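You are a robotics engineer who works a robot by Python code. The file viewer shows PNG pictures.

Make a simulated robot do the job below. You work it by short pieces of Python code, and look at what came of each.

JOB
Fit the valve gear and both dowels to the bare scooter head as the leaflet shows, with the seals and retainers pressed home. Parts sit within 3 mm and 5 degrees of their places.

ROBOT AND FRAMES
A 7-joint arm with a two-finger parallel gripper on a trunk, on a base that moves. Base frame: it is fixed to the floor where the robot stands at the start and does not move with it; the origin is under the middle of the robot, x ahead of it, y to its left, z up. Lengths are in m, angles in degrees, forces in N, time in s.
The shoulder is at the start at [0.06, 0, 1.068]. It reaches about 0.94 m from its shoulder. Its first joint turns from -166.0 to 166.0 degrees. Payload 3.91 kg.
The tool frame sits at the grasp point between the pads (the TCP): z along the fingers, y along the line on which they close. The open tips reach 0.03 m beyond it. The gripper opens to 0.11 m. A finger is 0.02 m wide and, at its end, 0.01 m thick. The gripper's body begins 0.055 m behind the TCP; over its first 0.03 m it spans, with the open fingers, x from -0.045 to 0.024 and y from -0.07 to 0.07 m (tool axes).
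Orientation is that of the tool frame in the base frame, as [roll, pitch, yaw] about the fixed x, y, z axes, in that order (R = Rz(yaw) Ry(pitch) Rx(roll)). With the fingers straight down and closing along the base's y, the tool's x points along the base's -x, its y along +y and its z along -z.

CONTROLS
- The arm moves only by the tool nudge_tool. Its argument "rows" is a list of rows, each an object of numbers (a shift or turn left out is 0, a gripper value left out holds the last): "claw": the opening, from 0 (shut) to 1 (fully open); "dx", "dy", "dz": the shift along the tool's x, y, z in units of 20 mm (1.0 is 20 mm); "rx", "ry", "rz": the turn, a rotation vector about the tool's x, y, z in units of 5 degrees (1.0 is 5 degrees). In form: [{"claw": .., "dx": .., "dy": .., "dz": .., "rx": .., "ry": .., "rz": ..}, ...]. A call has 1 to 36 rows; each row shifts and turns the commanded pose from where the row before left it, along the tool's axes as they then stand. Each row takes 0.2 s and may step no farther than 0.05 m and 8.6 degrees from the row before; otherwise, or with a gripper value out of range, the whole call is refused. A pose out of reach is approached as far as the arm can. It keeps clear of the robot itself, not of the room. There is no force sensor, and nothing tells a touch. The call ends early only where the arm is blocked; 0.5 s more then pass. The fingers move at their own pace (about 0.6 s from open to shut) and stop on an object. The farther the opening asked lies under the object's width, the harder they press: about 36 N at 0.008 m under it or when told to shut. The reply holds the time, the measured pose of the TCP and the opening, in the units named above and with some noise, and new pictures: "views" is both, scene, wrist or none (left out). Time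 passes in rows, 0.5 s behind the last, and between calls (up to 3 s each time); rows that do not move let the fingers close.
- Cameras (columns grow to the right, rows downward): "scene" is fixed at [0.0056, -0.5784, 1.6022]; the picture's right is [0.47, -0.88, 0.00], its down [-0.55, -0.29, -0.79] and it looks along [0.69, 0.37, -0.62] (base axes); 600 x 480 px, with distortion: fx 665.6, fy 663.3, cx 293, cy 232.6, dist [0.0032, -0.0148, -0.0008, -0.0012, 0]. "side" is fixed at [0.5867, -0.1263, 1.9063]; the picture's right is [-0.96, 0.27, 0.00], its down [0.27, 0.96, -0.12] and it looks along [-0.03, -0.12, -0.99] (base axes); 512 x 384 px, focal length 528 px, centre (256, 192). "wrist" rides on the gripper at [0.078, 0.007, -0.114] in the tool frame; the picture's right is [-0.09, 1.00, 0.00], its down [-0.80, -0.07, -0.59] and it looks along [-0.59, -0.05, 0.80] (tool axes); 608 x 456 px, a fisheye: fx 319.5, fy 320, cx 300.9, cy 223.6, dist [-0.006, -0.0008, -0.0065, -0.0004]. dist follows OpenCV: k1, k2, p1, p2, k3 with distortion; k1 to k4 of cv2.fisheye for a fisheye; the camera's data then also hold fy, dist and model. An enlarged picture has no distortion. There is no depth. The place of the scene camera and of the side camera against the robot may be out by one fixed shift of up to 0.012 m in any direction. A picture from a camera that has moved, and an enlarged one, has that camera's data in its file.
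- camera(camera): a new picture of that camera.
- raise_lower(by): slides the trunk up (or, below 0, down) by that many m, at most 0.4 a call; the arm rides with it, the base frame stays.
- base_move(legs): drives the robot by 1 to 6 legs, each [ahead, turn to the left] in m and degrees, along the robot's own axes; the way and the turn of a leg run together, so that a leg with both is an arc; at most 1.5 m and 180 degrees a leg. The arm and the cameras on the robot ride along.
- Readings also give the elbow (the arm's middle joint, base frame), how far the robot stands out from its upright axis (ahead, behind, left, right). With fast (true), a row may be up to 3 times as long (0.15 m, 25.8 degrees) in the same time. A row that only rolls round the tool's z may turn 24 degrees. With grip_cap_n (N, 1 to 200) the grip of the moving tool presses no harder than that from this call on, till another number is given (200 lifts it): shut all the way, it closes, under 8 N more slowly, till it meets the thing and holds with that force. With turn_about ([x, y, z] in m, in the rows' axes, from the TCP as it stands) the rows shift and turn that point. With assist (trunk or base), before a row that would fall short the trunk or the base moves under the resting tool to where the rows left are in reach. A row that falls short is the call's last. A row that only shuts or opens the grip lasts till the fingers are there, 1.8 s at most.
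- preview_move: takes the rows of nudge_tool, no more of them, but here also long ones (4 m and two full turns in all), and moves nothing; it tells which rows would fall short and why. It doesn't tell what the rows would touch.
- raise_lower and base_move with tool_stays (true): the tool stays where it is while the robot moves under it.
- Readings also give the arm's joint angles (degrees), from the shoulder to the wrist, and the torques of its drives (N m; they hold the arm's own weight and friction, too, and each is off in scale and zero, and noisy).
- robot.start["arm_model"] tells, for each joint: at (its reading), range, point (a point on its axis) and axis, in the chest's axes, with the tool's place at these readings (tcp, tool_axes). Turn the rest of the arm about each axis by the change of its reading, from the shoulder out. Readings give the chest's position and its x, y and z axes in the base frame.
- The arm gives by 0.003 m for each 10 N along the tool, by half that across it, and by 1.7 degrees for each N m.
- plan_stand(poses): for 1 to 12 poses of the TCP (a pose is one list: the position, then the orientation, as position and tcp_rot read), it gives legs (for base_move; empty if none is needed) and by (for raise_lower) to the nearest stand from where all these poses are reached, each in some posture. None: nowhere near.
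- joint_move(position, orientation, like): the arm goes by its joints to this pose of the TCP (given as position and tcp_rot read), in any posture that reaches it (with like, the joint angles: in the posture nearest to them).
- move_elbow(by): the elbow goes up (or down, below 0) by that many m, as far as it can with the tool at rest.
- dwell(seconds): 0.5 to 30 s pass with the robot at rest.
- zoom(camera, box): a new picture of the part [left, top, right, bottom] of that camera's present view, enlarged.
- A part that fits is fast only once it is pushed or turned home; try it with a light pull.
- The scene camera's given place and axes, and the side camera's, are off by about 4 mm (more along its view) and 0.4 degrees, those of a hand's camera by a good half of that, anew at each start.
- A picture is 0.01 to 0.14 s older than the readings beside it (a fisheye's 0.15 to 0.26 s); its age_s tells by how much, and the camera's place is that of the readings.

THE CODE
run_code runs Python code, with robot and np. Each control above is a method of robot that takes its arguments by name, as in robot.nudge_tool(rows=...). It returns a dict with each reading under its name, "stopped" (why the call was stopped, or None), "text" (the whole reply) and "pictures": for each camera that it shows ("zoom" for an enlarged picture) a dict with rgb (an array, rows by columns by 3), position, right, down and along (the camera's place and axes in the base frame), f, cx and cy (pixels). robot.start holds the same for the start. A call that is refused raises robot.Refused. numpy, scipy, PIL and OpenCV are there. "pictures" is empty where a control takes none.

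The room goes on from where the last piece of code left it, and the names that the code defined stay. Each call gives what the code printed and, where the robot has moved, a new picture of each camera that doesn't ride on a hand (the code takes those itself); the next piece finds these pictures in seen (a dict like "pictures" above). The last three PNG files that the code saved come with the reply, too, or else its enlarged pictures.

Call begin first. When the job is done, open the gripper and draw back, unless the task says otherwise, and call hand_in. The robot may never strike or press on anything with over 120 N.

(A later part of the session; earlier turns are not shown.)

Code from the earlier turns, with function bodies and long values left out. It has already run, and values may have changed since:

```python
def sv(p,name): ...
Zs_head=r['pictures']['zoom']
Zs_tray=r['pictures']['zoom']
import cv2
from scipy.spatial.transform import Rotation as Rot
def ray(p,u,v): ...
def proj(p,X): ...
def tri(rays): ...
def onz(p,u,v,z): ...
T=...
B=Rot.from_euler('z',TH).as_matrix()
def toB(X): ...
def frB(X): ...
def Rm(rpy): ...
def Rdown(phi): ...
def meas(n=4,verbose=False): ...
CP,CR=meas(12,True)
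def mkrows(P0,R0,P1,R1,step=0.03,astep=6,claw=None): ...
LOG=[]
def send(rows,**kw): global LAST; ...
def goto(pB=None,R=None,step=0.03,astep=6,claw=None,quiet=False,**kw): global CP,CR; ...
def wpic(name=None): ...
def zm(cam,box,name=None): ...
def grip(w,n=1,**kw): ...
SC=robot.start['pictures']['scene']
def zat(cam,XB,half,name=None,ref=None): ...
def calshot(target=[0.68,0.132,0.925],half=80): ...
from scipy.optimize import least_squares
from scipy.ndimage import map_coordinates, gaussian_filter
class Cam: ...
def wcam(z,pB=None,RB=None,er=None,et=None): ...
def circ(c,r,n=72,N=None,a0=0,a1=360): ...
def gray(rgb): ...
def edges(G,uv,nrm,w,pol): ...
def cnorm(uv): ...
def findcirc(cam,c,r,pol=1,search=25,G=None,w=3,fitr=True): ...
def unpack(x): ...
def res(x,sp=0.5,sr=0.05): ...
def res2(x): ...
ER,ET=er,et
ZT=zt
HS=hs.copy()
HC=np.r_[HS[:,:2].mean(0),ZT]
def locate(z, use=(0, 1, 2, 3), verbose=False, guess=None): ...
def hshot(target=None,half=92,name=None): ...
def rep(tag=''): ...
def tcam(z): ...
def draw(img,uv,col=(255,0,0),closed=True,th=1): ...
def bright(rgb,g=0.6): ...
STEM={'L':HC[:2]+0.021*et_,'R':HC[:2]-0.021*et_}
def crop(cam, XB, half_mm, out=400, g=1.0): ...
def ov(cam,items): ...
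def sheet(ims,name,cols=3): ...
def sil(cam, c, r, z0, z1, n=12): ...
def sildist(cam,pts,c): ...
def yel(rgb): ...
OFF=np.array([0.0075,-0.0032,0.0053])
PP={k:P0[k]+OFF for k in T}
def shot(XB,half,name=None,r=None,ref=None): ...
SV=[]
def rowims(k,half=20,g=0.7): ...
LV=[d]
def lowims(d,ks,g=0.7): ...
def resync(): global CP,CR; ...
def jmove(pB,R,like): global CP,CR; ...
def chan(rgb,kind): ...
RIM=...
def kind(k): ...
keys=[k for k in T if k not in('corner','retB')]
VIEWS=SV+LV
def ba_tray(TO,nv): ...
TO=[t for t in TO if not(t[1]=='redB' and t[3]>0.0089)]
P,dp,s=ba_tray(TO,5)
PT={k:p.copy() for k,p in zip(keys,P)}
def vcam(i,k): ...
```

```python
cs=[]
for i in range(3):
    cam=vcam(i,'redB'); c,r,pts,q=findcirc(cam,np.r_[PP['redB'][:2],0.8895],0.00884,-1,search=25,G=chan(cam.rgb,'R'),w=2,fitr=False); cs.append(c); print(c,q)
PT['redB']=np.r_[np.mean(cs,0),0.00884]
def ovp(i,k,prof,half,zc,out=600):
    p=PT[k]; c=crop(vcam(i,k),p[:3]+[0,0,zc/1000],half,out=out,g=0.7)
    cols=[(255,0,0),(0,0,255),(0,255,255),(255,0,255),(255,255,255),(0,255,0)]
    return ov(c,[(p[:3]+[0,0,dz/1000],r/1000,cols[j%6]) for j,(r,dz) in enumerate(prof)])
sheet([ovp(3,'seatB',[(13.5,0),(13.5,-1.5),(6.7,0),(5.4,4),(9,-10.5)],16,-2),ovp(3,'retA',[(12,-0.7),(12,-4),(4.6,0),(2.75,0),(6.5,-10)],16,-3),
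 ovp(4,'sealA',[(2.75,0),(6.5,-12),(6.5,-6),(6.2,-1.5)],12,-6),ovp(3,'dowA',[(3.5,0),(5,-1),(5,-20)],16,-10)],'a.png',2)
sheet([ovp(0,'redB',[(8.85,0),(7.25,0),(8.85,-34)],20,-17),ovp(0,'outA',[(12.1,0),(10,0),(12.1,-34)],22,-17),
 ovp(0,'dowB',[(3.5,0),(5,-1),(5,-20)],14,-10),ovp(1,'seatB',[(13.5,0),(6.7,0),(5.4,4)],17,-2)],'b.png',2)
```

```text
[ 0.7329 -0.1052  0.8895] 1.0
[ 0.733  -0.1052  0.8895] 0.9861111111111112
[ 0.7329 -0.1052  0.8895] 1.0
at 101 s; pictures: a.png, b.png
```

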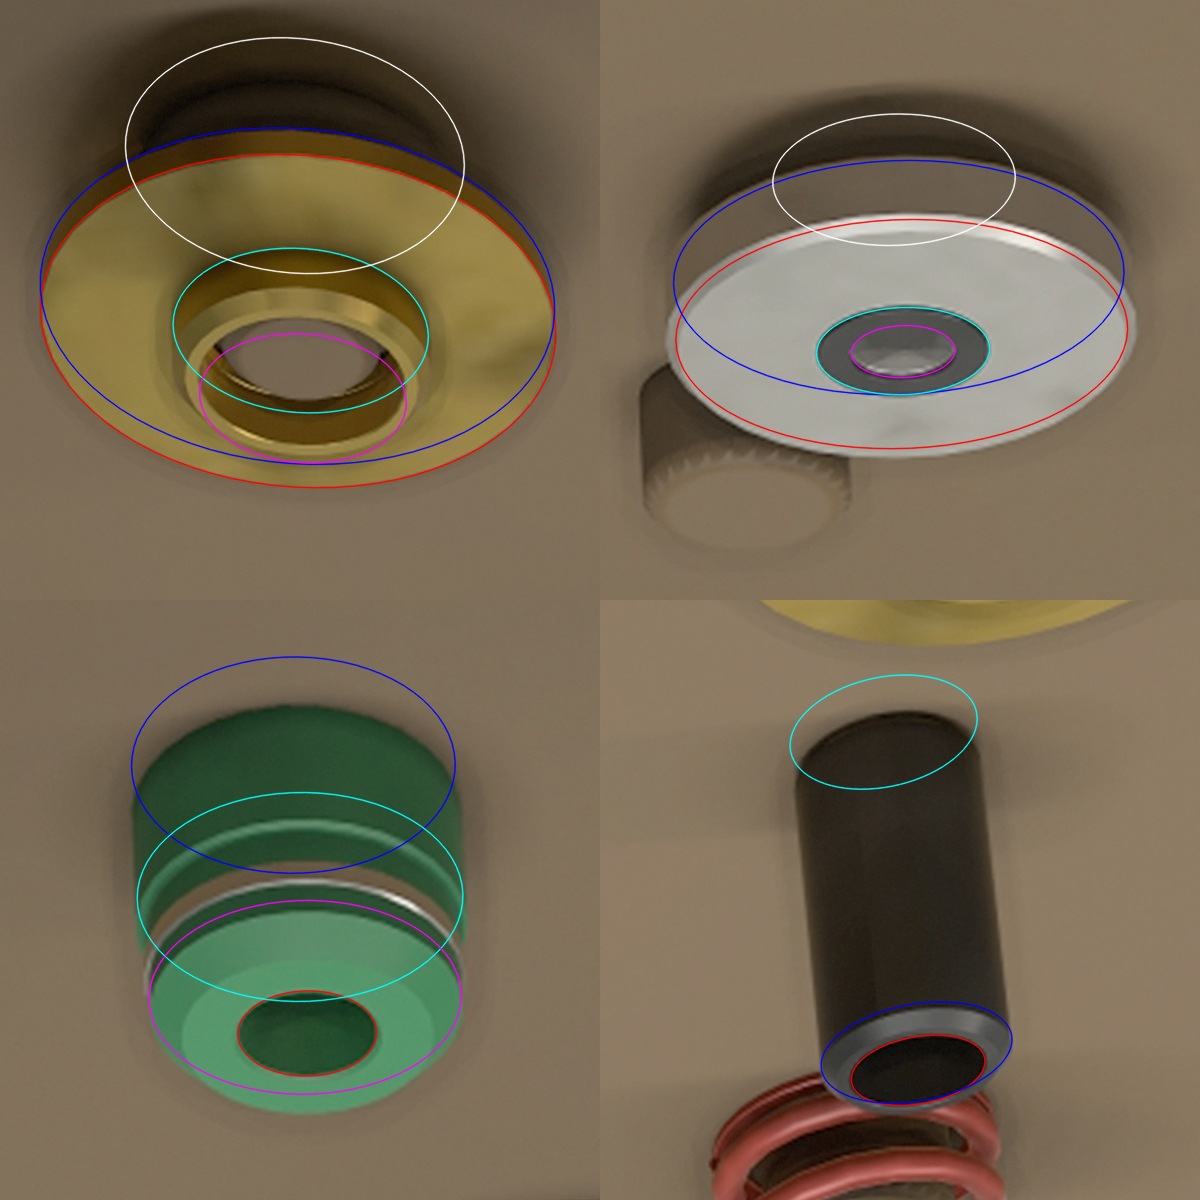

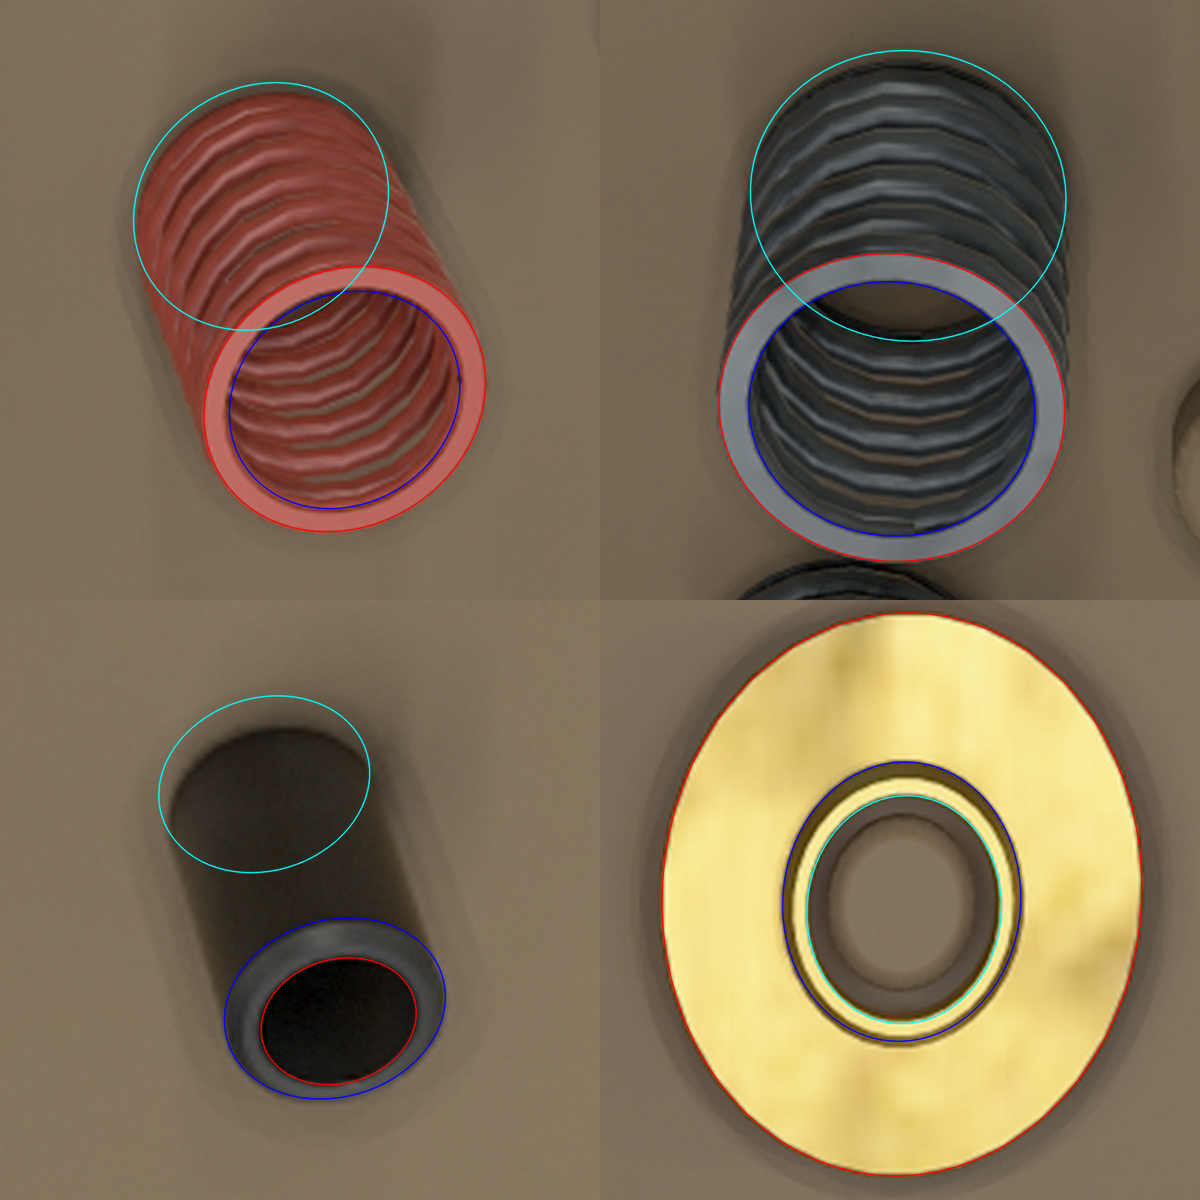

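```python
ZTRAY=0.8575
# model circles: (radius mm, height above reference mm, channel, polarity (outward), a0, a1) ; angle 0 = towards the camera
MODEL={'seat':[(13.43,0,'R',-1,0,360),(5.4,3.0,'R',1,0,360)],
 'seal':[(2.77,0,'G',1,0,360),(5.15,0,'G',-1,0,360)],
 'red':[(8.84,0,'R',-1,0,360),(7.35,0,'R',1,0,360)],
 'out':[(12.07,0,'B',-1,0,360),(10.05,0,'B',1,0,360)],
 'ret':[(4.65,0,'g',1,0,360),(11.75,0,'g',-1,0,360)],
 'dow':[(3.55,0,'lg',1,0,360)]}
def axes(tl):
    # part axes in the tool frame: e1 ~ +x, up ~ -z
    Rr=Rot.from_rotvec(np.radians([tl[0],tl[1],0])).as_matrix(); return Rr@np.array([1.,0,0]),Rr@np.array([0,1.,0]),Rr@np.array([0,0,-1.])
def mcirc(x,r,h,a0=0,a1=360,n=72):
    e1,e2,up=axes(x[3:5]); a=np.radians(np.linspace(a0,a1,n,endpoint=(a1-a0<360)))
    return (np.array(x[:3])+h*up+r*(np.cos(a)[:,None]*e1+np.sin(a)[:,None]*e2))/1000
def hidden(X,w):
    s=np.linspace(0,0.5,120)[None,:,None]; Q=X[:,None,:]*(1-s)+ET*s
    ay=np.abs(Q[...,1]); th=np.where(Q[...,2]>0.003,0.011,0.017)
    return ((np.abs(Q[...,0])<0.0105)&(Q[...,2]<0.0303)&(ay>w/2-0.0003)&(ay<w/2+th)).any(1)
def fitpart(z,model,x0,sig=(3,3,1,0.3,0.3),search=20,w=3,verbose=True):
    # x = centre (mm, tool frame) and tilts about tool x, y (deg)
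    cam=tcam(z); x=np.array(x0,float); xp=x.copy(); Gs={m[2]:gaussian_filter(chan(cam.rgb,m[2]),0.8) for m in model}
    def samples(x):
        out=[]
        for r,h,ch,pol,a0,a1 in model:
            X=mcirc(x,r,h,a0,a1); uv=cam.pr(X); n=cam.pr(mcirc(x,r+0.1,h,a0,a1))-uv
            t=np.gradient(uv,axis=0); nn=np.c_[t[:,1],-t[:,0]]; nn/=np.linalg.norm(nn,axis=1,keepdims=True); nn*=np.sign((nn*n).sum(1))[:,None]
            ok=~hidden(X,z['open']); out.append((uv[ok],nn[ok]))
        return out
    if search:
        s=np.arange(-search,search+1); du,dv=np.meshgrid(s,s); sc=0
        for (uv,n),m in zip(samples(x),model):
            gy,gx=np.gradient(gaussian_filter(Gs[m[2]],1.2)); U=uv[:,0,None,None]+du;V=uv[:,1,None,None]+dv
            g=map_coordinates(gx,[V,U],order=1)*n[:,0,None,None]+map_coordinates(gy,[V,U],order=1)*n[:,1,None,None]
            sc=sc+np.clip(g*m[3] if m[3] else np.abs(g),-2,4).sum(0)
        k=np.unravel_index(sc.argmax(),sc.shape); x[:3]=cam.onz(cam.pr(x[:3]/1000)[0]+[du[k],dv[k]],x[2]/1000)[0]*1000
    for it in range(4):
        ob=[]
        for (uv,n),m in zip(samples(x),model):
            pts,st=edges(Gs[m[2]],uv,n,w if it<2 else 2,m[3]); ok=st>0.8; ob.append((cam.ray(pts[ok]),m,len(uv)))
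        def f(x):
            e1,e2,up=axes(x[3:5]); out=[]
            for d,m,_ in ob:
                c=x[:3]+m[1]*up; o=cam.o*1000; Q=o+d*(((c-o)@up)/(d@up))[:,None]; out.append((np.linalg.norm(Q-c,axis=1)-m[0])/0.15)
            return np.concatenate(out+[(x-xp)/np.array(sig)])
        s=least_squares(f,x,loss='cauchy',f_scale=1.0); x=s.x
    i=0;q=[]
    for d,m,n in ob:
        rr=s.fun[i:i+len(d)]*0.15; i+=len(d); q.append((round(float((np.abs(rr)<0.15).sum()/max(n,1)),2),round(float(np.median(rr)),3) if len(rr) else None))
    if verbose: print('fit',np.round(x,2),q)
    return x,q
def showfit(z,model,x,half=22,out=600,extra=(),g=0.75,zc=0):
    c=crop(tcam(z),np.array(x[:3])/1000+[0,0,zc/1000],half,out,g)
    for m in model: draw(c.rgb,c.pr(mcirc(x,m[0],m[1],m[4],m[5])),(255,0,0),closed=(m[5]-m[4]>=360))
    for r,h in extra: draw(c.rgb,c.pr(mcirc(x,r,h)),(0,0,255))
    return c
def tshot(xt=(0,0,30),half=36):
    # zoom at a point given in the tool frame (mm)
    r=robot.dwell(seconds=0.5)
    ref=dict(position=ET,right=ER[:,0],down=ER[:,1],along=ER[:,2],f=319.5,fy=320.,cx=300.9,cy=223.6,dist=np.array([-0.006,-0.0008,-0.0065,-0.0004]),model='fisheye')
    u,v=proj(ref,np.array(xt[:3])/1000)[0]; v=max(v,half)
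    z=zm('wrist',[round(u-half),round(v-half),round(u+half),round(v+half)]); z['pos']=np.array(r['position']); z['rot']=Rm(r['tcp_rot']); z['open']=r['opening']; z['T']=np.array(r['joint torques']); z['J']=np.array(r['joint angles'])
    z['p']=toB(0.5*z['pos']+0.5*z['CP']); return z
def totool(z,XB,p=None): return ((np.array(XB[:3])-(z['p'] if p is None else p))@(B.T@z['rot']))*1000
def tobench(z,xt,p=None): return (z['p'] if p is None else p)+(B.T@z['rot'])@np.array(xt[:3])/1000
def seepart(k,sig=(3,3,0.5,0.2,0.2),half=36):
    xt=((PT[k][:3]-toB(CP))@(B.T@CR))*1000; z=tshot(xt,half); x0=np.r_[totool(z,PT[k]),0,0]
    x,q=fitpart(z,MODEL[kind(k)],x0,sig,search=30); print(' expected',np.round(x0,2)); return z,x
grip(0.034)
k='seatA'
goto(np.r_[PT[k][:2],0.98],Rdown(90)); goto(np.r_[PT[k][:2],PT[k][2]+0.03+0.018])
z,x=seepart(k); fitpart(z,MODEL['seat'],x,(3,3,5,3,3),0)
sheet([showfit(z,MODEL['seat'],x,25).rgb],'a.png',1)
```

```text
cmd [ 0.6128 -0.0309  0.98  ] err mm [ 1.4 -0.4  0.5] deg [-0.1  0.3  0.1] open 0.0339
cmd [ 0.6128 -0.0309  0.914 ] err mm [ 0.9 -0.3  1.4] deg [-0.1  0.2  0.2] open 0.0339
fit [ 0.23 -0.68 49.11 -0.03  0.06] [(0.99, -0.023), (1.0, 0.02)]
 expected [ 0.16 -0.25 48.73  0.    0.  ]
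fit [ 0.23 -0.68 49.1  -0.1   0.13] [(0.99, -0.02), (1.0, 0.023)]
at 105 s; pictures: scene, side, a.png
```

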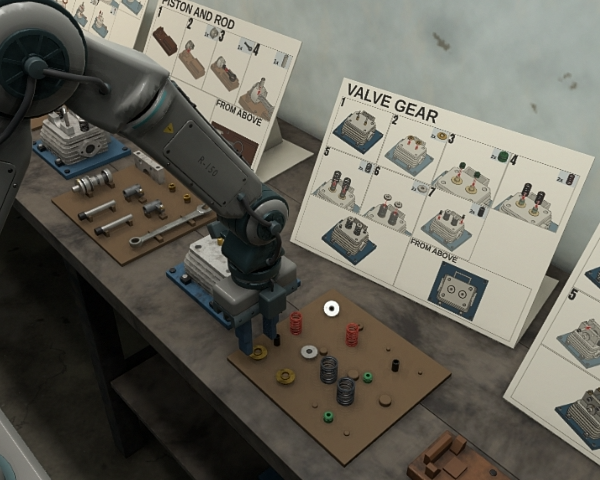

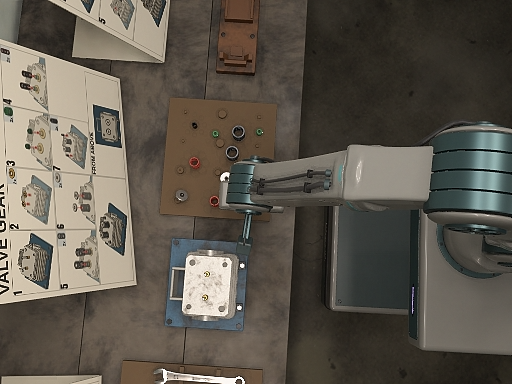

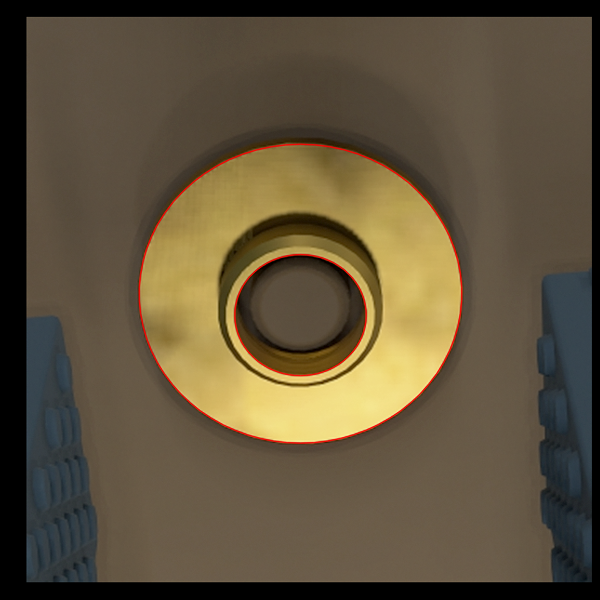

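```python
RHO=0.6
def align_pick(k,xt,tol=(0.6,0.6,0.5),n=8,step=0.008):
    xt=np.array(xt,float); RB=B.T@CR; tgt=PT[k][:3]-RB@xt/1000; e=np.zeros(3)
    for i in range(n):
        goto(tgt-RHO*e,quiet=True,step=step)
        z=tshot(xt); x0=np.r_[totool(z,PT[k]),0,0]; x,q=fitpart(z,MODEL[kind(k)],x0,(3,3,0.6,0.3,0.3),search=30,verbose=False)
        true=PT[k][:3]-(B.T@z['rot'])@x[:3]/1000; e=true-toB(CP)
        print(i,'part in tool',np.round(x,2),q,'e',np.round(e*1000,2),'read',np.round(toB(z['pos']-CP)*1000,1))
        if np.all(np.abs(x[:3]-xt)<tol): break
    return z,x
z,x=align_pick('seatA',[0,0,26.0])
im1=showfit(z,MODEL['seat'],x,22).rgb
sheet([im1],'a.png',1)
```

```text
0 part in tool [-1.   -0.25 25.9  -0.04  0.15] [(0.96, -0.017), (1.0, -0.008)] e [ 0.38  1.05 -0.11] read [ 0.2  0.2 -0. ]
1 part in tool [-1.   -0.29 25.88 -0.05  0.16] [(0.97, -0.019), (1.0, -0.012)] e [ 0.65  1.67 -0.19] read [ 0.5  0.9 -0.1]
2 part in tool [-1.05 -0.3  25.95 -0.06  0.13] [(0.96, -0.018), (1.0, -0.013)] e [ 0.83  2.11 -0.16] read [ 0.6  1.2 -0.2]
3 part in tool [-0.36  0.36 24.88 -0.05  0.12] [(0.97, -0.016), (1.0, -0.02)] e [ 0.26  1.67 -1.22] read [0.7 1.2 0.2]
4 part in tool [-0.36 -1.19 26.68 -0.05  0.24] [(0.96, -0.011), (1.0, -0.013)] e [ 1.49  1.41 -0.06] read [1.1 0.6 1.8]
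5 part in tool [-1.26  1.07 25.58 -0.06  0.12] [(0.97, -0.018), (1.0, -0.006)] e [-0.05  2.15 -0.45] read [0.2 1.2 0.4]
6 part in tool [-0.39 -0.05 24.4  -0.02  0.22] [(0.99, -0.011), (0.99, -0.027)] e [ 0.1   1.73 -1.87] read [-0.5  1.2 -1.4]
7 part in tool [-0.53 -0.11 25.53 -0.03  0.12] [(0.97, -0.012), (0.97, -0.011)] e [ 0.25  1.61 -1.59] read [ 0.   1.8 -1.2]
at 113 s; pictures: scene, side, a.png
```

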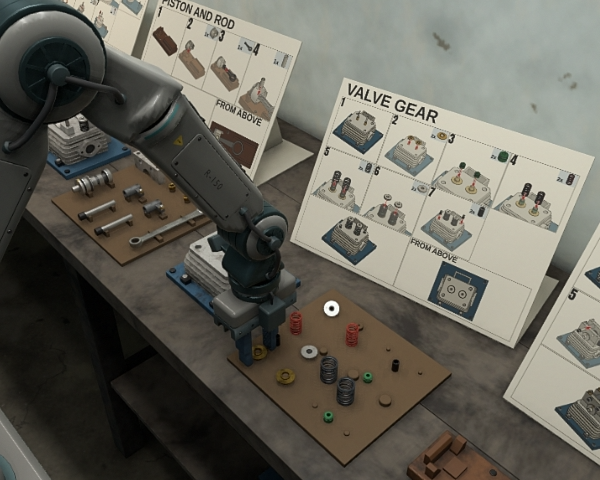

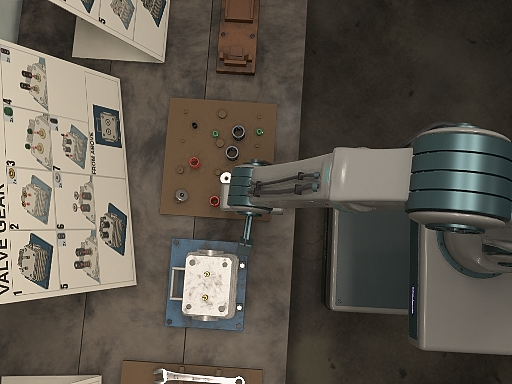

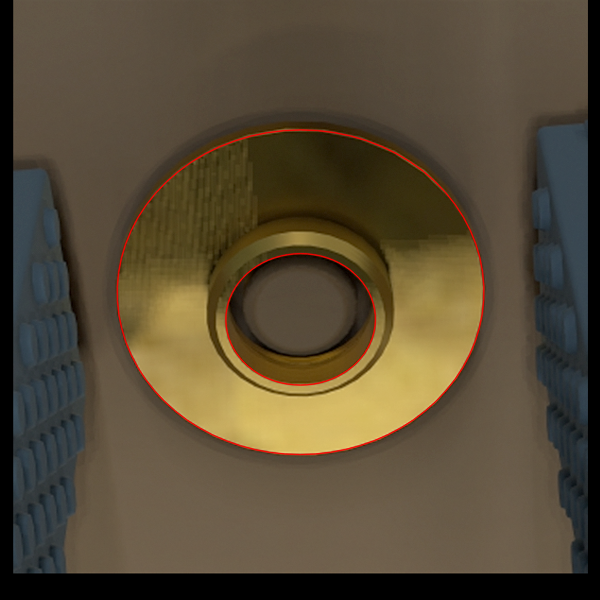

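```python
r=robot.nudge_tool(rows=[{'claw':0.0}],grip_cap_n=10); print(r['opening'],r['stopped'])
z=tshot(x); x,q=fitpart(z,MODEL['seat'],x,(3,3,1,3,3),search=15); print(z['open'])
im1=showfit(z,MODEL['seat'],x,22).rgb
goto(toB(CP)+[0,0,0.012],step=0.004); goto(toB(CP)+[0,0,0.03],step=0.015)
z=tshot(x); x,q=fitpart(z,MODEL['seat'],x,(3,3,1,3,3),search=15); print(z['open'])
sheet([im1,showfit(z,MODEL['seat'],x,22).rgb],'a.png',2)
XH=x.copy()
```

```text
0.0267 None
fit [-0.09  0.08 24.21 -1.31  0.76] [(0.95, 0.013), (0.99, -0.016)]
0.0267
cmd [ 0.6127 -0.032   0.9052] err mm [1.4 0.4 2. ] deg [-0.1  0.2  0.2] open 0.0267
cmd [ 0.6127 -0.032   0.9352] err mm [0.8 0.1 1.2] deg [-0.1  0.2  0.2] open 0.0267
fit [-0.17  0.08 24.38 -1.19  0.37] [(0.82, -0.015), (0.74, 0.042)]
0.0267
at 117 s; pictures: scene, side, a.png
```

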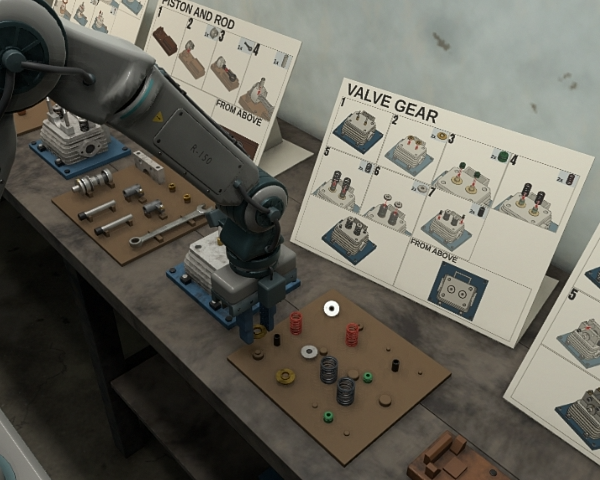

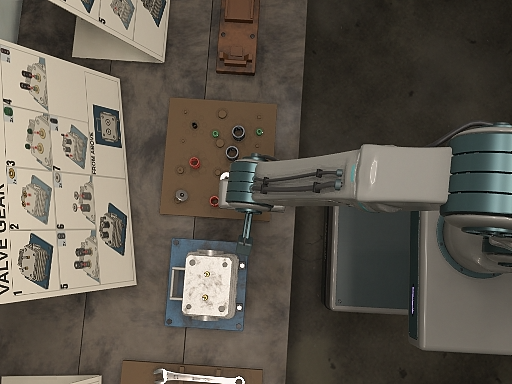

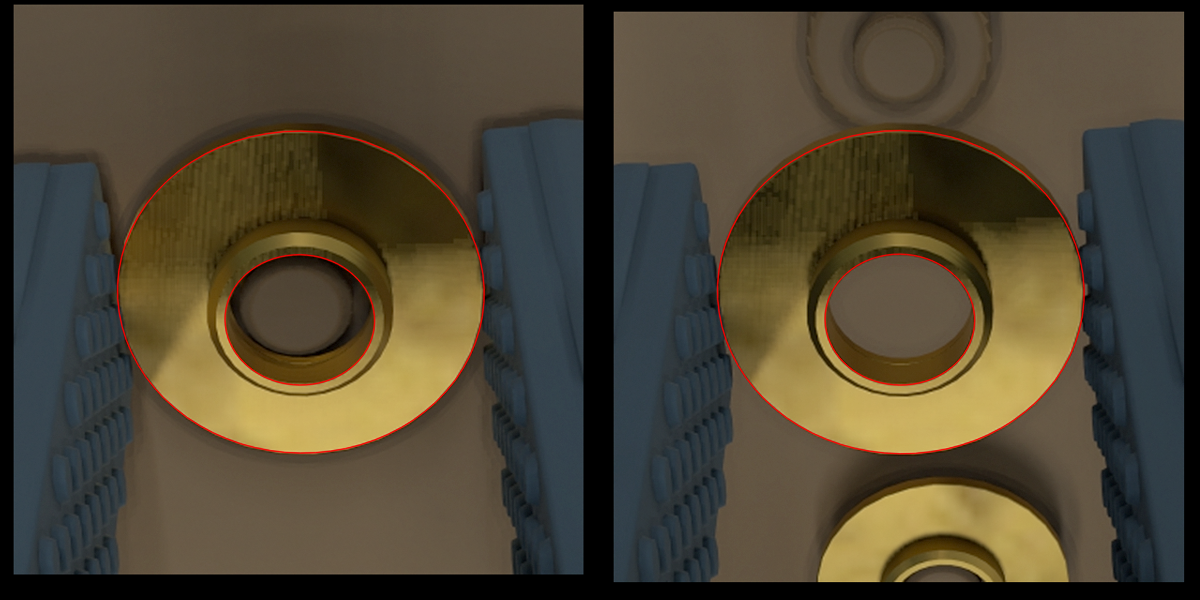

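```python
SO=toB(SC['position']); SR=B.T@np.stack([SC['right'],SC['down'],SC['along']],1); SR=Rot.from_matrix(SR).as_matrix()
SO0,SR0=SO.copy(),SR.copy()
def scam(z,o=None,R=None): return Cam(SO if o is None else o,SR if R is None else R,z['f'],z['cx']-0.5,z['cy']-0.5,z['rgb'])
ob=[]
cam=scam(Zs_head,SO0+OFF)
for j in range(4):
    c,r,pts,q=findcirc(cam,np.r_[HS[j,:2],ZT],HS[j,2],search=25,w=1.5,fitr=False); print(j,np.round((c[:2]-HS[j,:2])*1000,2),q); ob.append((Zs_head,pts,np.r_[HS[j,:2],ZT,HS[j,2]],0.1))
cam=scam(Zs_tray,SO0+OFF)
for k in ['seatA','seatB','retA','redA','redB','outA','outB','sealA','sealB','dowA','dowB']:
    ch,pol,_,_=RIM[kind(k)]; p=PT[k]
    c,r,pts,q=findcirc(cam,p[:3],p[3],pol,search=14,G=chan(cam.rgb,ch),w=2,fitr=False); print(k,np.round((c[:2]-p[:2])*1000,2),q)
    if q>0.5: ob.append((Zs_tray,pts,p,0.5))
def f(x):
    R=Rot.from_rotvec(np.radians(x[3:6])).as_matrix()@SR0; o=SO0+x[:3]/1000
    return np.concatenate([(np.linalg.norm(scam(z,o,R).onz(pts[::3],p[2])[:,:2]-p[:2],axis=1)-p[3])*1000/sg for z,pts,p,sg in ob]+[x[:3]/10,x[3:]/0.4])
s=least_squares(f,np.r_[OFF*1000,0,0,0],loss='soft_l1'); print(s.x,np.sqrt(np.mean(s.fun**2)))
SR=Rot.from_rotvec(np.radians(s.x[3:6])).as_matrix()@SR0; SO=SO0+s.x[:3]/1000
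def sshot(XB,half=50):
    u,v=Cam(SO,SR,665.6,293,232.6).pr(np.array(XB[:3]))[0]
    return zm('scene',[round(u-half),round(v-half*0.8),round(u+half),round(v+half*0.8)])
def stemov(k): return [(np.r_[STEM[k],ZT],0.005),(np.r_[STEM[k],ZT+0.011],0.005),(np.r_[STEM[k],ZT+0.041],0.0025)]
goto(np.r_[toB(CP)[:2],1.02]); goto(np.r_[STEM['R'],1.02]); goto(np.r_[STEM['R'],ZT+0.042+0.036],step=0.01)
zs=sshot(np.r_[STEM['R'],ZT+0.03]); c=crop(scam(zs),np.r_[STEM['R'],ZT+0.03],40,600,0.8); im1=ov(c,stemov('R')+stemov('L'))
zh=hshot(); p,n=locate(zh); print(p,n,(p-toB(CP))*1000)
sheet([im1,cv2.resize(zh['rgb'],(600,600))],'a.png',2)
```

```text
0 [-3.25  2.68] 0.5138888888888888
1 [-4.4   1.52] 0.2777777777777778
2 [-2.97  2.02] 0.4722222222222222
3 [-3.26  2.19] 0.6944444444444444
seatA [-3.25  1.34] 0.8888888888888888
seatB [-3.19  1.09] 0.8888888888888888
retA [-3.02  1.1 ] 1.0
redA [-2.69  1.56] 0.6111111111111112
redB [-2.53  1.18] 0.5555555555555556
outA [-2.93  0.95] 0.4166666666666667
outB [-2.9   0.78] 0.5694444444444444
sealA [-3.08  0.76] 1.0
sealB [-2.85  0.68] 1.0
dowA [-2.94  1.4 ] 0.875
dowB [-2.57  0.75] 1.0
[ 7.056  -0.4093 -0.4321 -0.0174 -0.3119 -0.1989] 1.7277922741995593
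cmd [ 0.6127 -0.032   1.02  ] err mm [ 1.   0.1 -0.3] deg [-0.1  0.2  0.2] open 0.0267
cmd [0.6885 0.1071 1.02  ] err mm [-0.3  0.5 -0.6] deg [ 0.1 -0.1  0.1] open 0.0267
cmd [0.6885 0.1071 0.9985] err mm [-0.1 -0.8 -1.1] deg [0.2 0.  0.1] open 0.0267
[0.6883 0.1063 0.9978] 2 [-0.2337 -0.817  -0.7448]
at 122 s; pictures: scene, side, a.png
```

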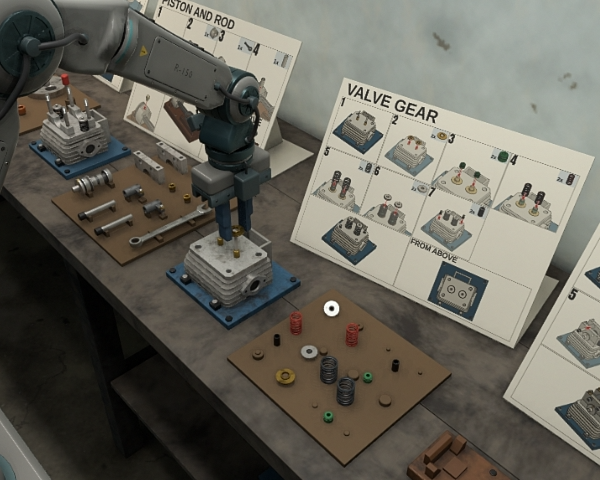

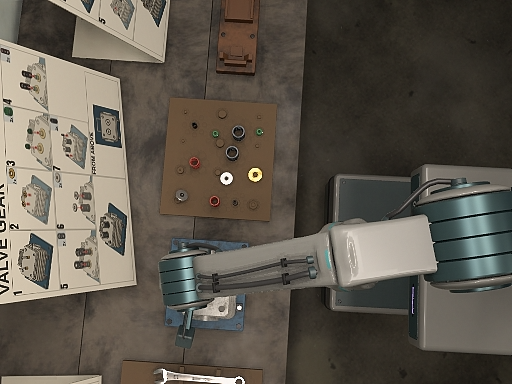

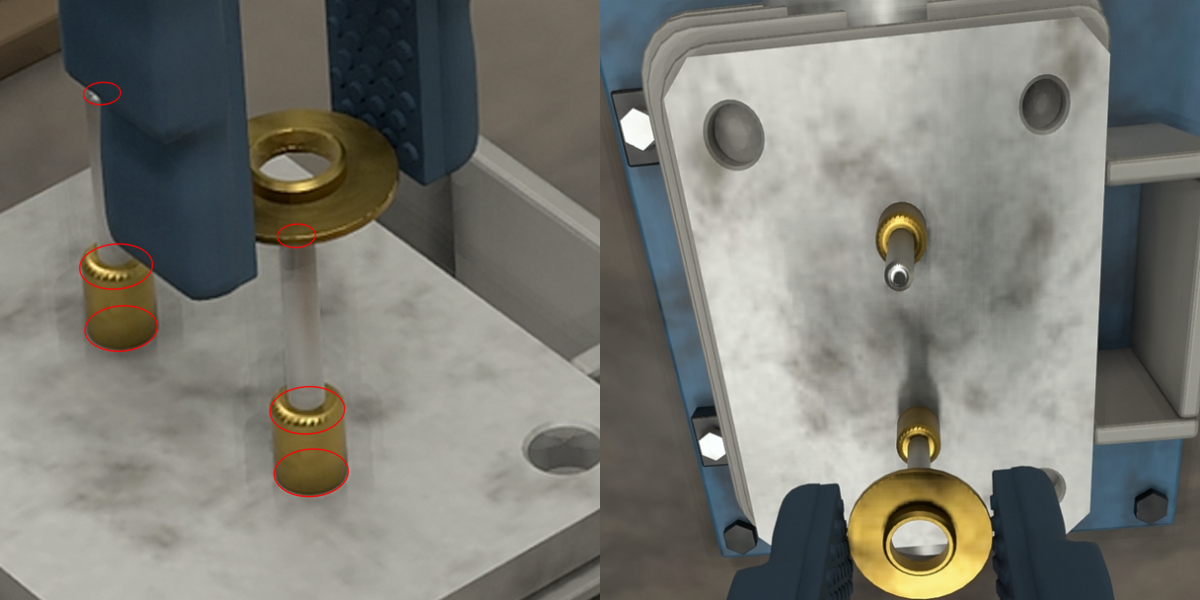

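```python
def guide_obs(cam):
    G=gaussian_filter(chan(cam.rgb,'B'),0.7); E=[]
    for k in 'LR':
        for uv,nr,sg in sil(cam,STEM[k],0.005,ZT+0.001,ZT+0.008):
            pts,st=edges(G,uv,nr,3,1); E.append((np.sum((pts-uv)*nr,1),nr))
        v=cam.o[:2]-STEM[k]; a=np.degrees(np.arctan2(v[1],v[0])); uv=cam.pr(circ(np.r_[STEM[k],ZT],0.005,24,a0=a-60,a1=a+60)); nr=cam.pr(circ(np.r_[STEM[k],ZT],0.0051,24,a0=a-60,a1=a+60))-uv
        t=np.gradient(uv,axis=0); nn=np.c_[t[:,1],-t[:,0]]; nn/=np.linalg.norm(nn,axis=1,keepdims=True); nn*=np.sign((nn*nr).sum(1))[:,None]
        pts,st=edges(G,uv,nn,3,1); E.append((np.sum((pts-uv)*nn,1),nn))
    d=np.concatenate([e[0] for e in E]); N=np.vstack([e[1] for e in E])
    s=least_squares(lambda x:N@x[:2]+x[2]-d,[0,0,0],loss='cauchy',f_scale=0.3); return s.x
cam=scam(zs); g=guide_obs(cam); print(g); dist=(np.r_[STEM['R'],ZT]-SO)@SR[:,2]
SO=SO-(SR[:,0]*g[0]+SR[:,1]*g[1])*dist/cam.f; print(guide_obs(scam(zs)))
def hiddenc(X,w,o):
    d=o-X; d/=np.linalg.norm(d,axis=1,keepdims=True); s=np.linspace(0,0.08,160)[None,:,None]; Q=X[:,None,:]+d[:,None,:]*s
    ay=np.abs(Q[...,1]); th=np.where(Q[...,2]>0.003,0.011,0.017)
    return ((np.abs(Q[...,0])<0.0105)&(Q[...,2]<0.0303)&(ay>w/2-0.0003)&(ay<w/2+th)).any(1)
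def fitm(views,wd,x0,sig=(3,3,3,2,2),w=3,verbose=True):
    # views: list of (cam in the tool frame, model, sigma mm)
    x=np.array(x0,float); xp=x.copy(); Gs=[{m[2]:gaussian_filter(chan(c.rgb,m[2]),0.8) for m in mo} for c,mo,_ in views]
    for it in range(5):
        ob=[]
        for (cam,mo,sg),G in zip(views,Gs):
            for m in mo:
                r,h,ch,pol,a0,a1=m; X=mcirc(x,r,h,a0,a1); uv=cam.pr(X); n=cam.pr(mcirc(x,r+0.1,h,a0,a1))-uv
                t=np.gradient(uv,axis=0); nn=np.c_[t[:,1],-t[:,0]]; nn/=np.linalg.norm(nn,axis=1,keepdims=True); nn*=np.sign((nn*n).sum(1))[:,None]
                ok=~hiddenc(X,wd,cam.o)
                if ok.sum()<3: continue
                pts,st=edges(G[ch],uv[ok],nn[ok],w if it<2 else 2,pol); ob.append((cam,cam.ray(pts[st>0.8]),m,ok.sum(),sg))
        def f(x):
            e1,e2,up=axes(x[3:5]); out=[]
            for cam,d,m,_,sg in ob:
                c=x[:3]+m[1]*up; o=cam.o*1000; Q=o+d*(((c-o)@up)/(d@up))[:,None]; out.append((np.linalg.norm(Q-c,axis=1)-m[0])/sg)
            return np.concatenate(out+[(x-xp)/np.array(sig)])
        s=least_squares(f,x,loss='cauchy'); x=s.x
    i=0;q=[]
    for cam,d,m,n,sg in ob:
        rr=s.fun[i:i+len(d)]; i+=len(d); q.append((int(n),round(float((np.abs(rr)<1).sum()/n),2),round(float(np.median(rr)*sg),2) if len(rr) else None))
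    if verbose: print('fit',np.round(x,2),q)
    return x
def s_in_tool(zs,p,rot):
    RB=B.T@rot; return scam(zs,RB.T@(SO-p),RB.T@SR)
def showm(cam,model,x,half=22,out=600,extra=(),g=0.75,zc=0):
    c=crop(cam,np.array(x[:3])/1000+[0,0,zc/1000],half,out,g)
    for m in model: draw(c.rgb,c.pr(mcirc(x,m[0],m[1],m[4],m[5])),(255,0,0),closed=(m[5]-m[4]>=360))
    for r,h in extra: draw(c.rgb,c.pr(mcirc(x,r,h)),(0,0,255))
    return c
zw=tshot(XH); x,q=fitpart(zw,MODEL['seat'],XH,(3,3,3,3,3),search=10)
cs=s_in_tool(zs,p,zh['rot'])
SM={'seat':[(5.4,3.0,'R',0,0,360),(13.43,-1.5,'B',1,140,290)]}
x=fitm([(tcam(zw),MODEL['seat'],0.15),(cs,SM['seat'],0.2)],zw['open'],x,w=5)
sheet([showm(tcam(zw),MODEL['seat'],x).rgb,showm(cs,SM['seat'],x,extra=[(13.43,0)]).rgb],'a.png',2)
```

```text
[ 0.3952 -0.1695 -0.3738]
[-0.0046 -0.004  -0.3775]
fit [-0.75  0.04 25.36 -1.22 -0.31] [(0.89, -0.045), (0.99, 0.084)]
fit [-0.54  0.02 25.01 -0.56 -0.78] [(62, 0.66, -0.13), (72, 1.0, 0.06), (60, 0.4, 0.24), (46, 0.54, -0.11)]
at 122 s; pictures: scene, side, a.png
```

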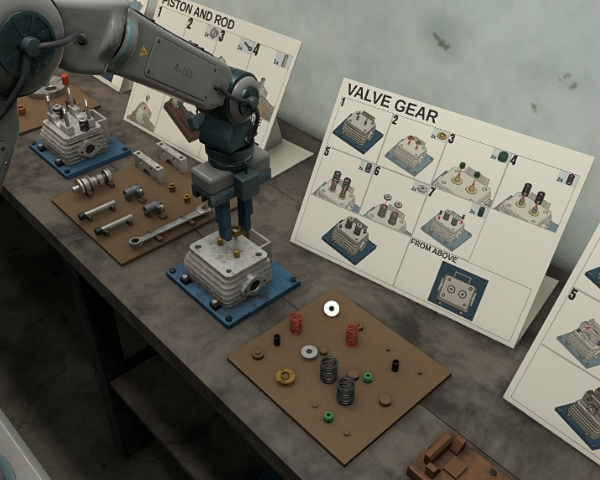

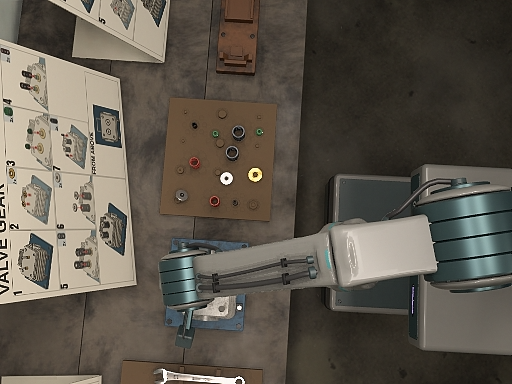

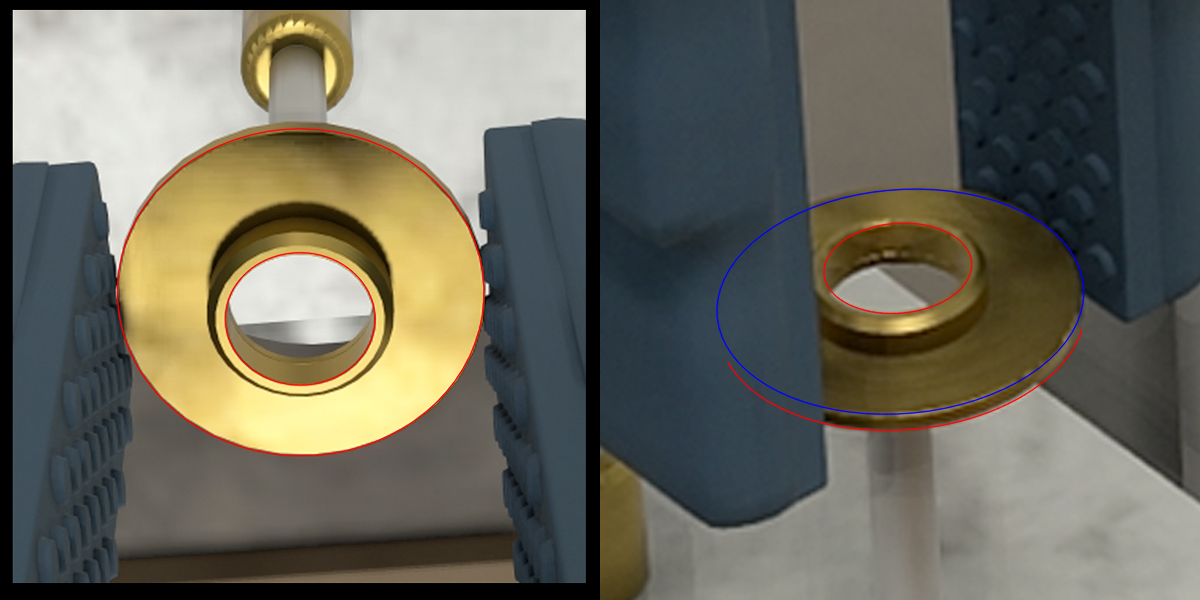

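```python
XH=x.copy()
REFT=dict(position=ET,right=ER[:,0],down=ER[:,1],along=ER[:,2],f=319.5,fy=320.,cx=300.9,cy=223.6,dist=np.array([-0.006,-0.0008,-0.0065,-0.0004]),model='fisheye')
def where(use=(0,1,2,3),half=92,tgt=None):
    tgt=np.r_[HC[0],0.152,ZT] if tgt is None else tgt
    z=tshot(((tgt-toB(CP))@(B.T@CR))*1000,half); p,n=locate(z,use,guess=z['p'])
    if p is None: print('NO HOLES'); p=z['p']
    z['p']=p; z['n']=n; return z
def ptbench(z,x,h):
    e1,e2,up=axes(x[3:5]); return tobench(z,np.array(x[:3])+h*up)
EE=np.zeros(3)
def servo(xy,hb,x,hloc,tol=0.4,n=8,step=0.008,gain=0.8,ztol=0.8,**kw):
    # bring the part's point hloc (mm along its axis) to xy, hb mm above the head's top
    global EE
    e1,e2,up=axes(x[3:5]); loc=(np.array(x[:3])+hloc*up)/1000; W=np.r_[xy,ZT+hb/1000]
    for i in range(n):
        goto(W-(B.T@CR)@loc-gain*EE,quiet=True,step=step)
        z=where(**kw); off=(ptbench(z,x,hloc)-W)*1000
        EE=off/1000+W-(B.T@CR)@loc-toB(CP)
        print('  h %.1f off'%(hb+off[2]),np.round(off,2),'e',np.round(EE*1000,2),'holes',z['n'],'T',z['T'][[1,3]])
        if np.hypot(*off[:2])<tol and abs(off[2])<ztol: break
    return z,off
z,off=servo(STEM['R'],44,XH,-1.5,tol=1.0)
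z,off=servo(STEM['R'],14.5,XH,-1.5,tol=0.4)
def look(z,model,x,name='a.png',half=22,sig=(3,3,0.5,3,3),smodel=None,extra=(),zc=0,sfit=False,ssig=0.2):
    zw=tshot(x); x1,q=fitpart(zw,model,x,sig,search=10)
    zs=sshot(tobench(z,x)); cs=s_in_tool(zs,z['p'],z['rot'])
    if sfit: x1=fitm([(tcam(zw),model,0.15),(cs,smodel,ssig)],zw['open'],x1,w=4)
    sheet([showm(tcam(zw),model,x1,half,extra=extra,zc=zc).rgb,showm(cs,smodel or model,x1,half*1.3,extra=extra,zc=zc).rgb],name,2)
    look.zw=zw; look.zs=zs; look.cs=cs
    return x1
x=look(z,MODEL['seat'],XH)
```

```text
h 43.3 off [ 0.19  0.57 -0.71] e [ 0.19  0.57 -0.71] holes 2 T [-19.17  -7.74]
  h 14.7 off [ 0.3  -0.35  0.24] e [ 0.46  0.1  -0.33] holes 2 T [-19.08  -7.32]
  h 14.6 off [ 0.26 -0.28  0.11] e [ 0.62 -0.19 -0.16] holes 2 T [-19.59  -7.49]
fit [-0.76  0.04 25.36 -1.24  0.44] [(0.79, -0.037), (0.75, 0.068)]
at 126 s; pictures: scene, side, a.png
```

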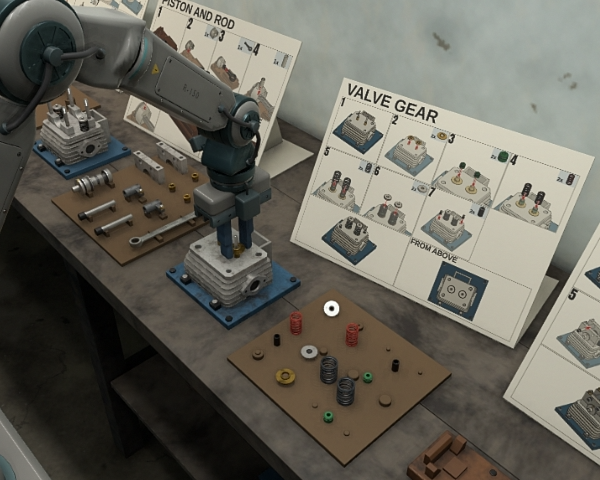

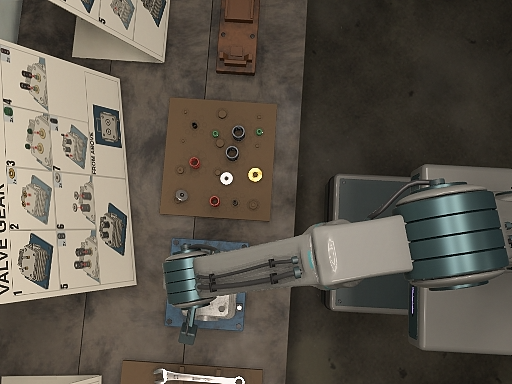

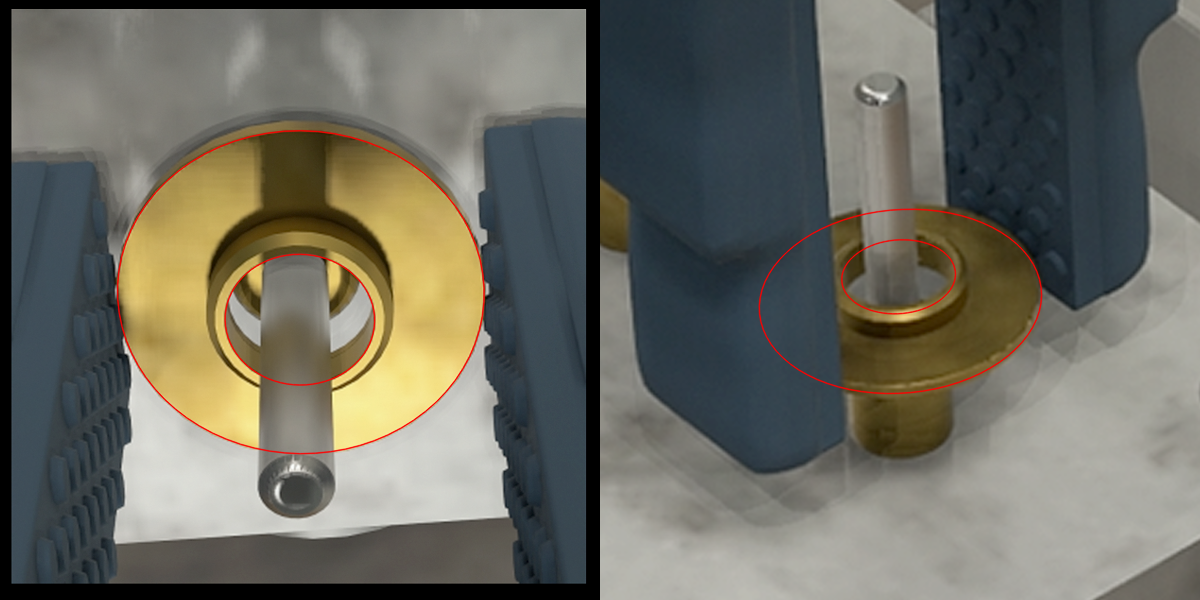

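```python
for hb in (10.5,7.5,4.8):
    z,off=servo(STEM['R'],hb,XH,-1.5,n=1,step=0.002)
    zw=tshot(XH); x1,q=fitpart(zw,MODEL['seat'],XH,(3,3,0.5,3,3),search=15)
    if abs(x1[2]-25.3)>1.5 or np.abs(x1[3:]).max()>5: print('shifted'); break
x=look(z,MODEL['seat'],XH)
```

```text
h 9.4 off [ 0.03  0.17 -1.09] e [ 0.53  0.02 -1.22] holes 2 T [-19.96  -7.37]
fit [-0.05 -0.58 26.03  0.26 -0.58] [(0.41, -0.021), (0.65, 0.004)]
  h 8.7 off [-0.29  0.17  1.23] e [0.13 0.18 0.26] holes 2 T [-18.96  -6.8 ]
fit [ 0.38  0.45 24.99 -0.97 -2.22] [(0.51, -0.005), (0.65, 0.001)]
  h 4.8 off [-0.33  0.36  0.03] e [-0.23  0.51  0.24] holes 2 T [-18.95  -6.42]
fit [-0.78  0.08 25.21 -1.22 -1.91] [(0.87, -0.012), (0.75, 0.044)]
fit [-0.82  0.08 25.27 -1.23 -1.94] [(0.87, -0.02), (0.74, 0.038)]
at 132 s; pictures: scene, side, a.png
```

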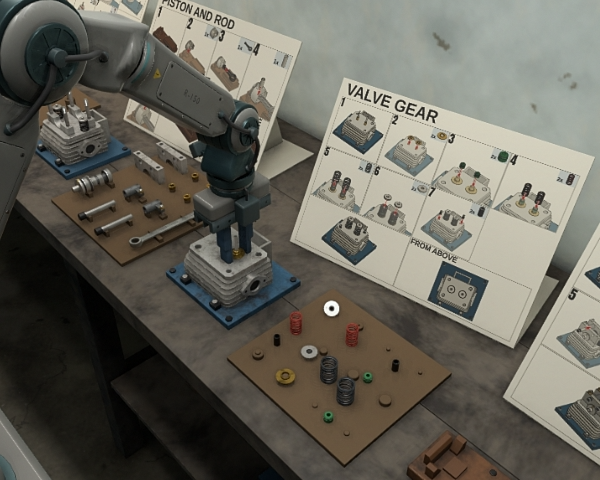

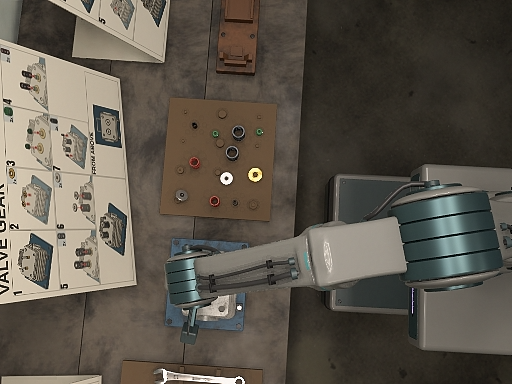

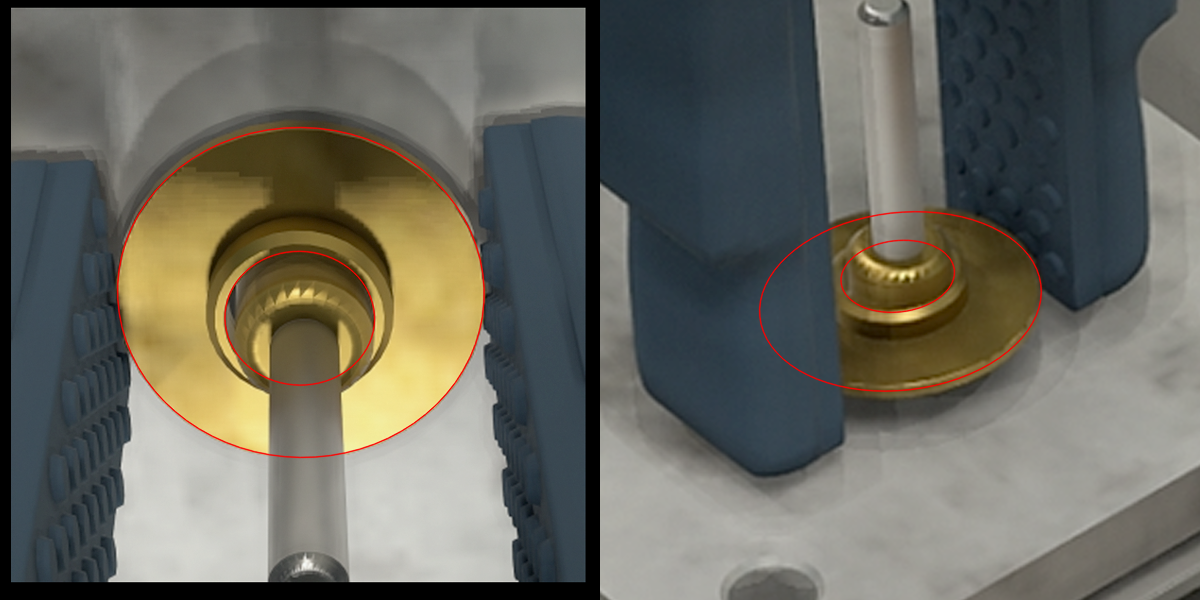

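```python
grip(0.034); robot.dwell(seconds=0.5)
goto(toB(CP)+[0,0,0.05],step=0.0125)
def checkpart(model,XB,name='a.png',half=22,sig=(1,1,2,3,3),smodel=None,extra=(),zc=0,sfit=False):
    z=where(); x0=np.r_[totool(z,XB),0,0]; x=look(z,model,x0,name,half,sig,smodel,extra,zc,sfit)
    P=tobench(z,x); print('place',np.round((P-XB)*1000,2),'mm off; height',round((P[2]-ZT)*1000,2),'tilt',np.round(x[3:],1)); return P,x
P,x=checkpart(MODEL['seat'],np.r_[STEM['R'],ZT+0.0015])
```

```text
cmd [0.6884 0.1075 1.0016] err mm [-2.6  1.2  0.9] deg [ 0.1 -0.2  0.1] open 0.0337
fit [-2.61  1.19 81.06  0.13 -1.23] [(0.9, -0.015), (0.42, 0.104)]
place [-0.11 -0.63 -1.48] mm off; height 0.02 tilt [ 0.1 -1.2]
at 135 s; pictures: scene, side, a.png
```

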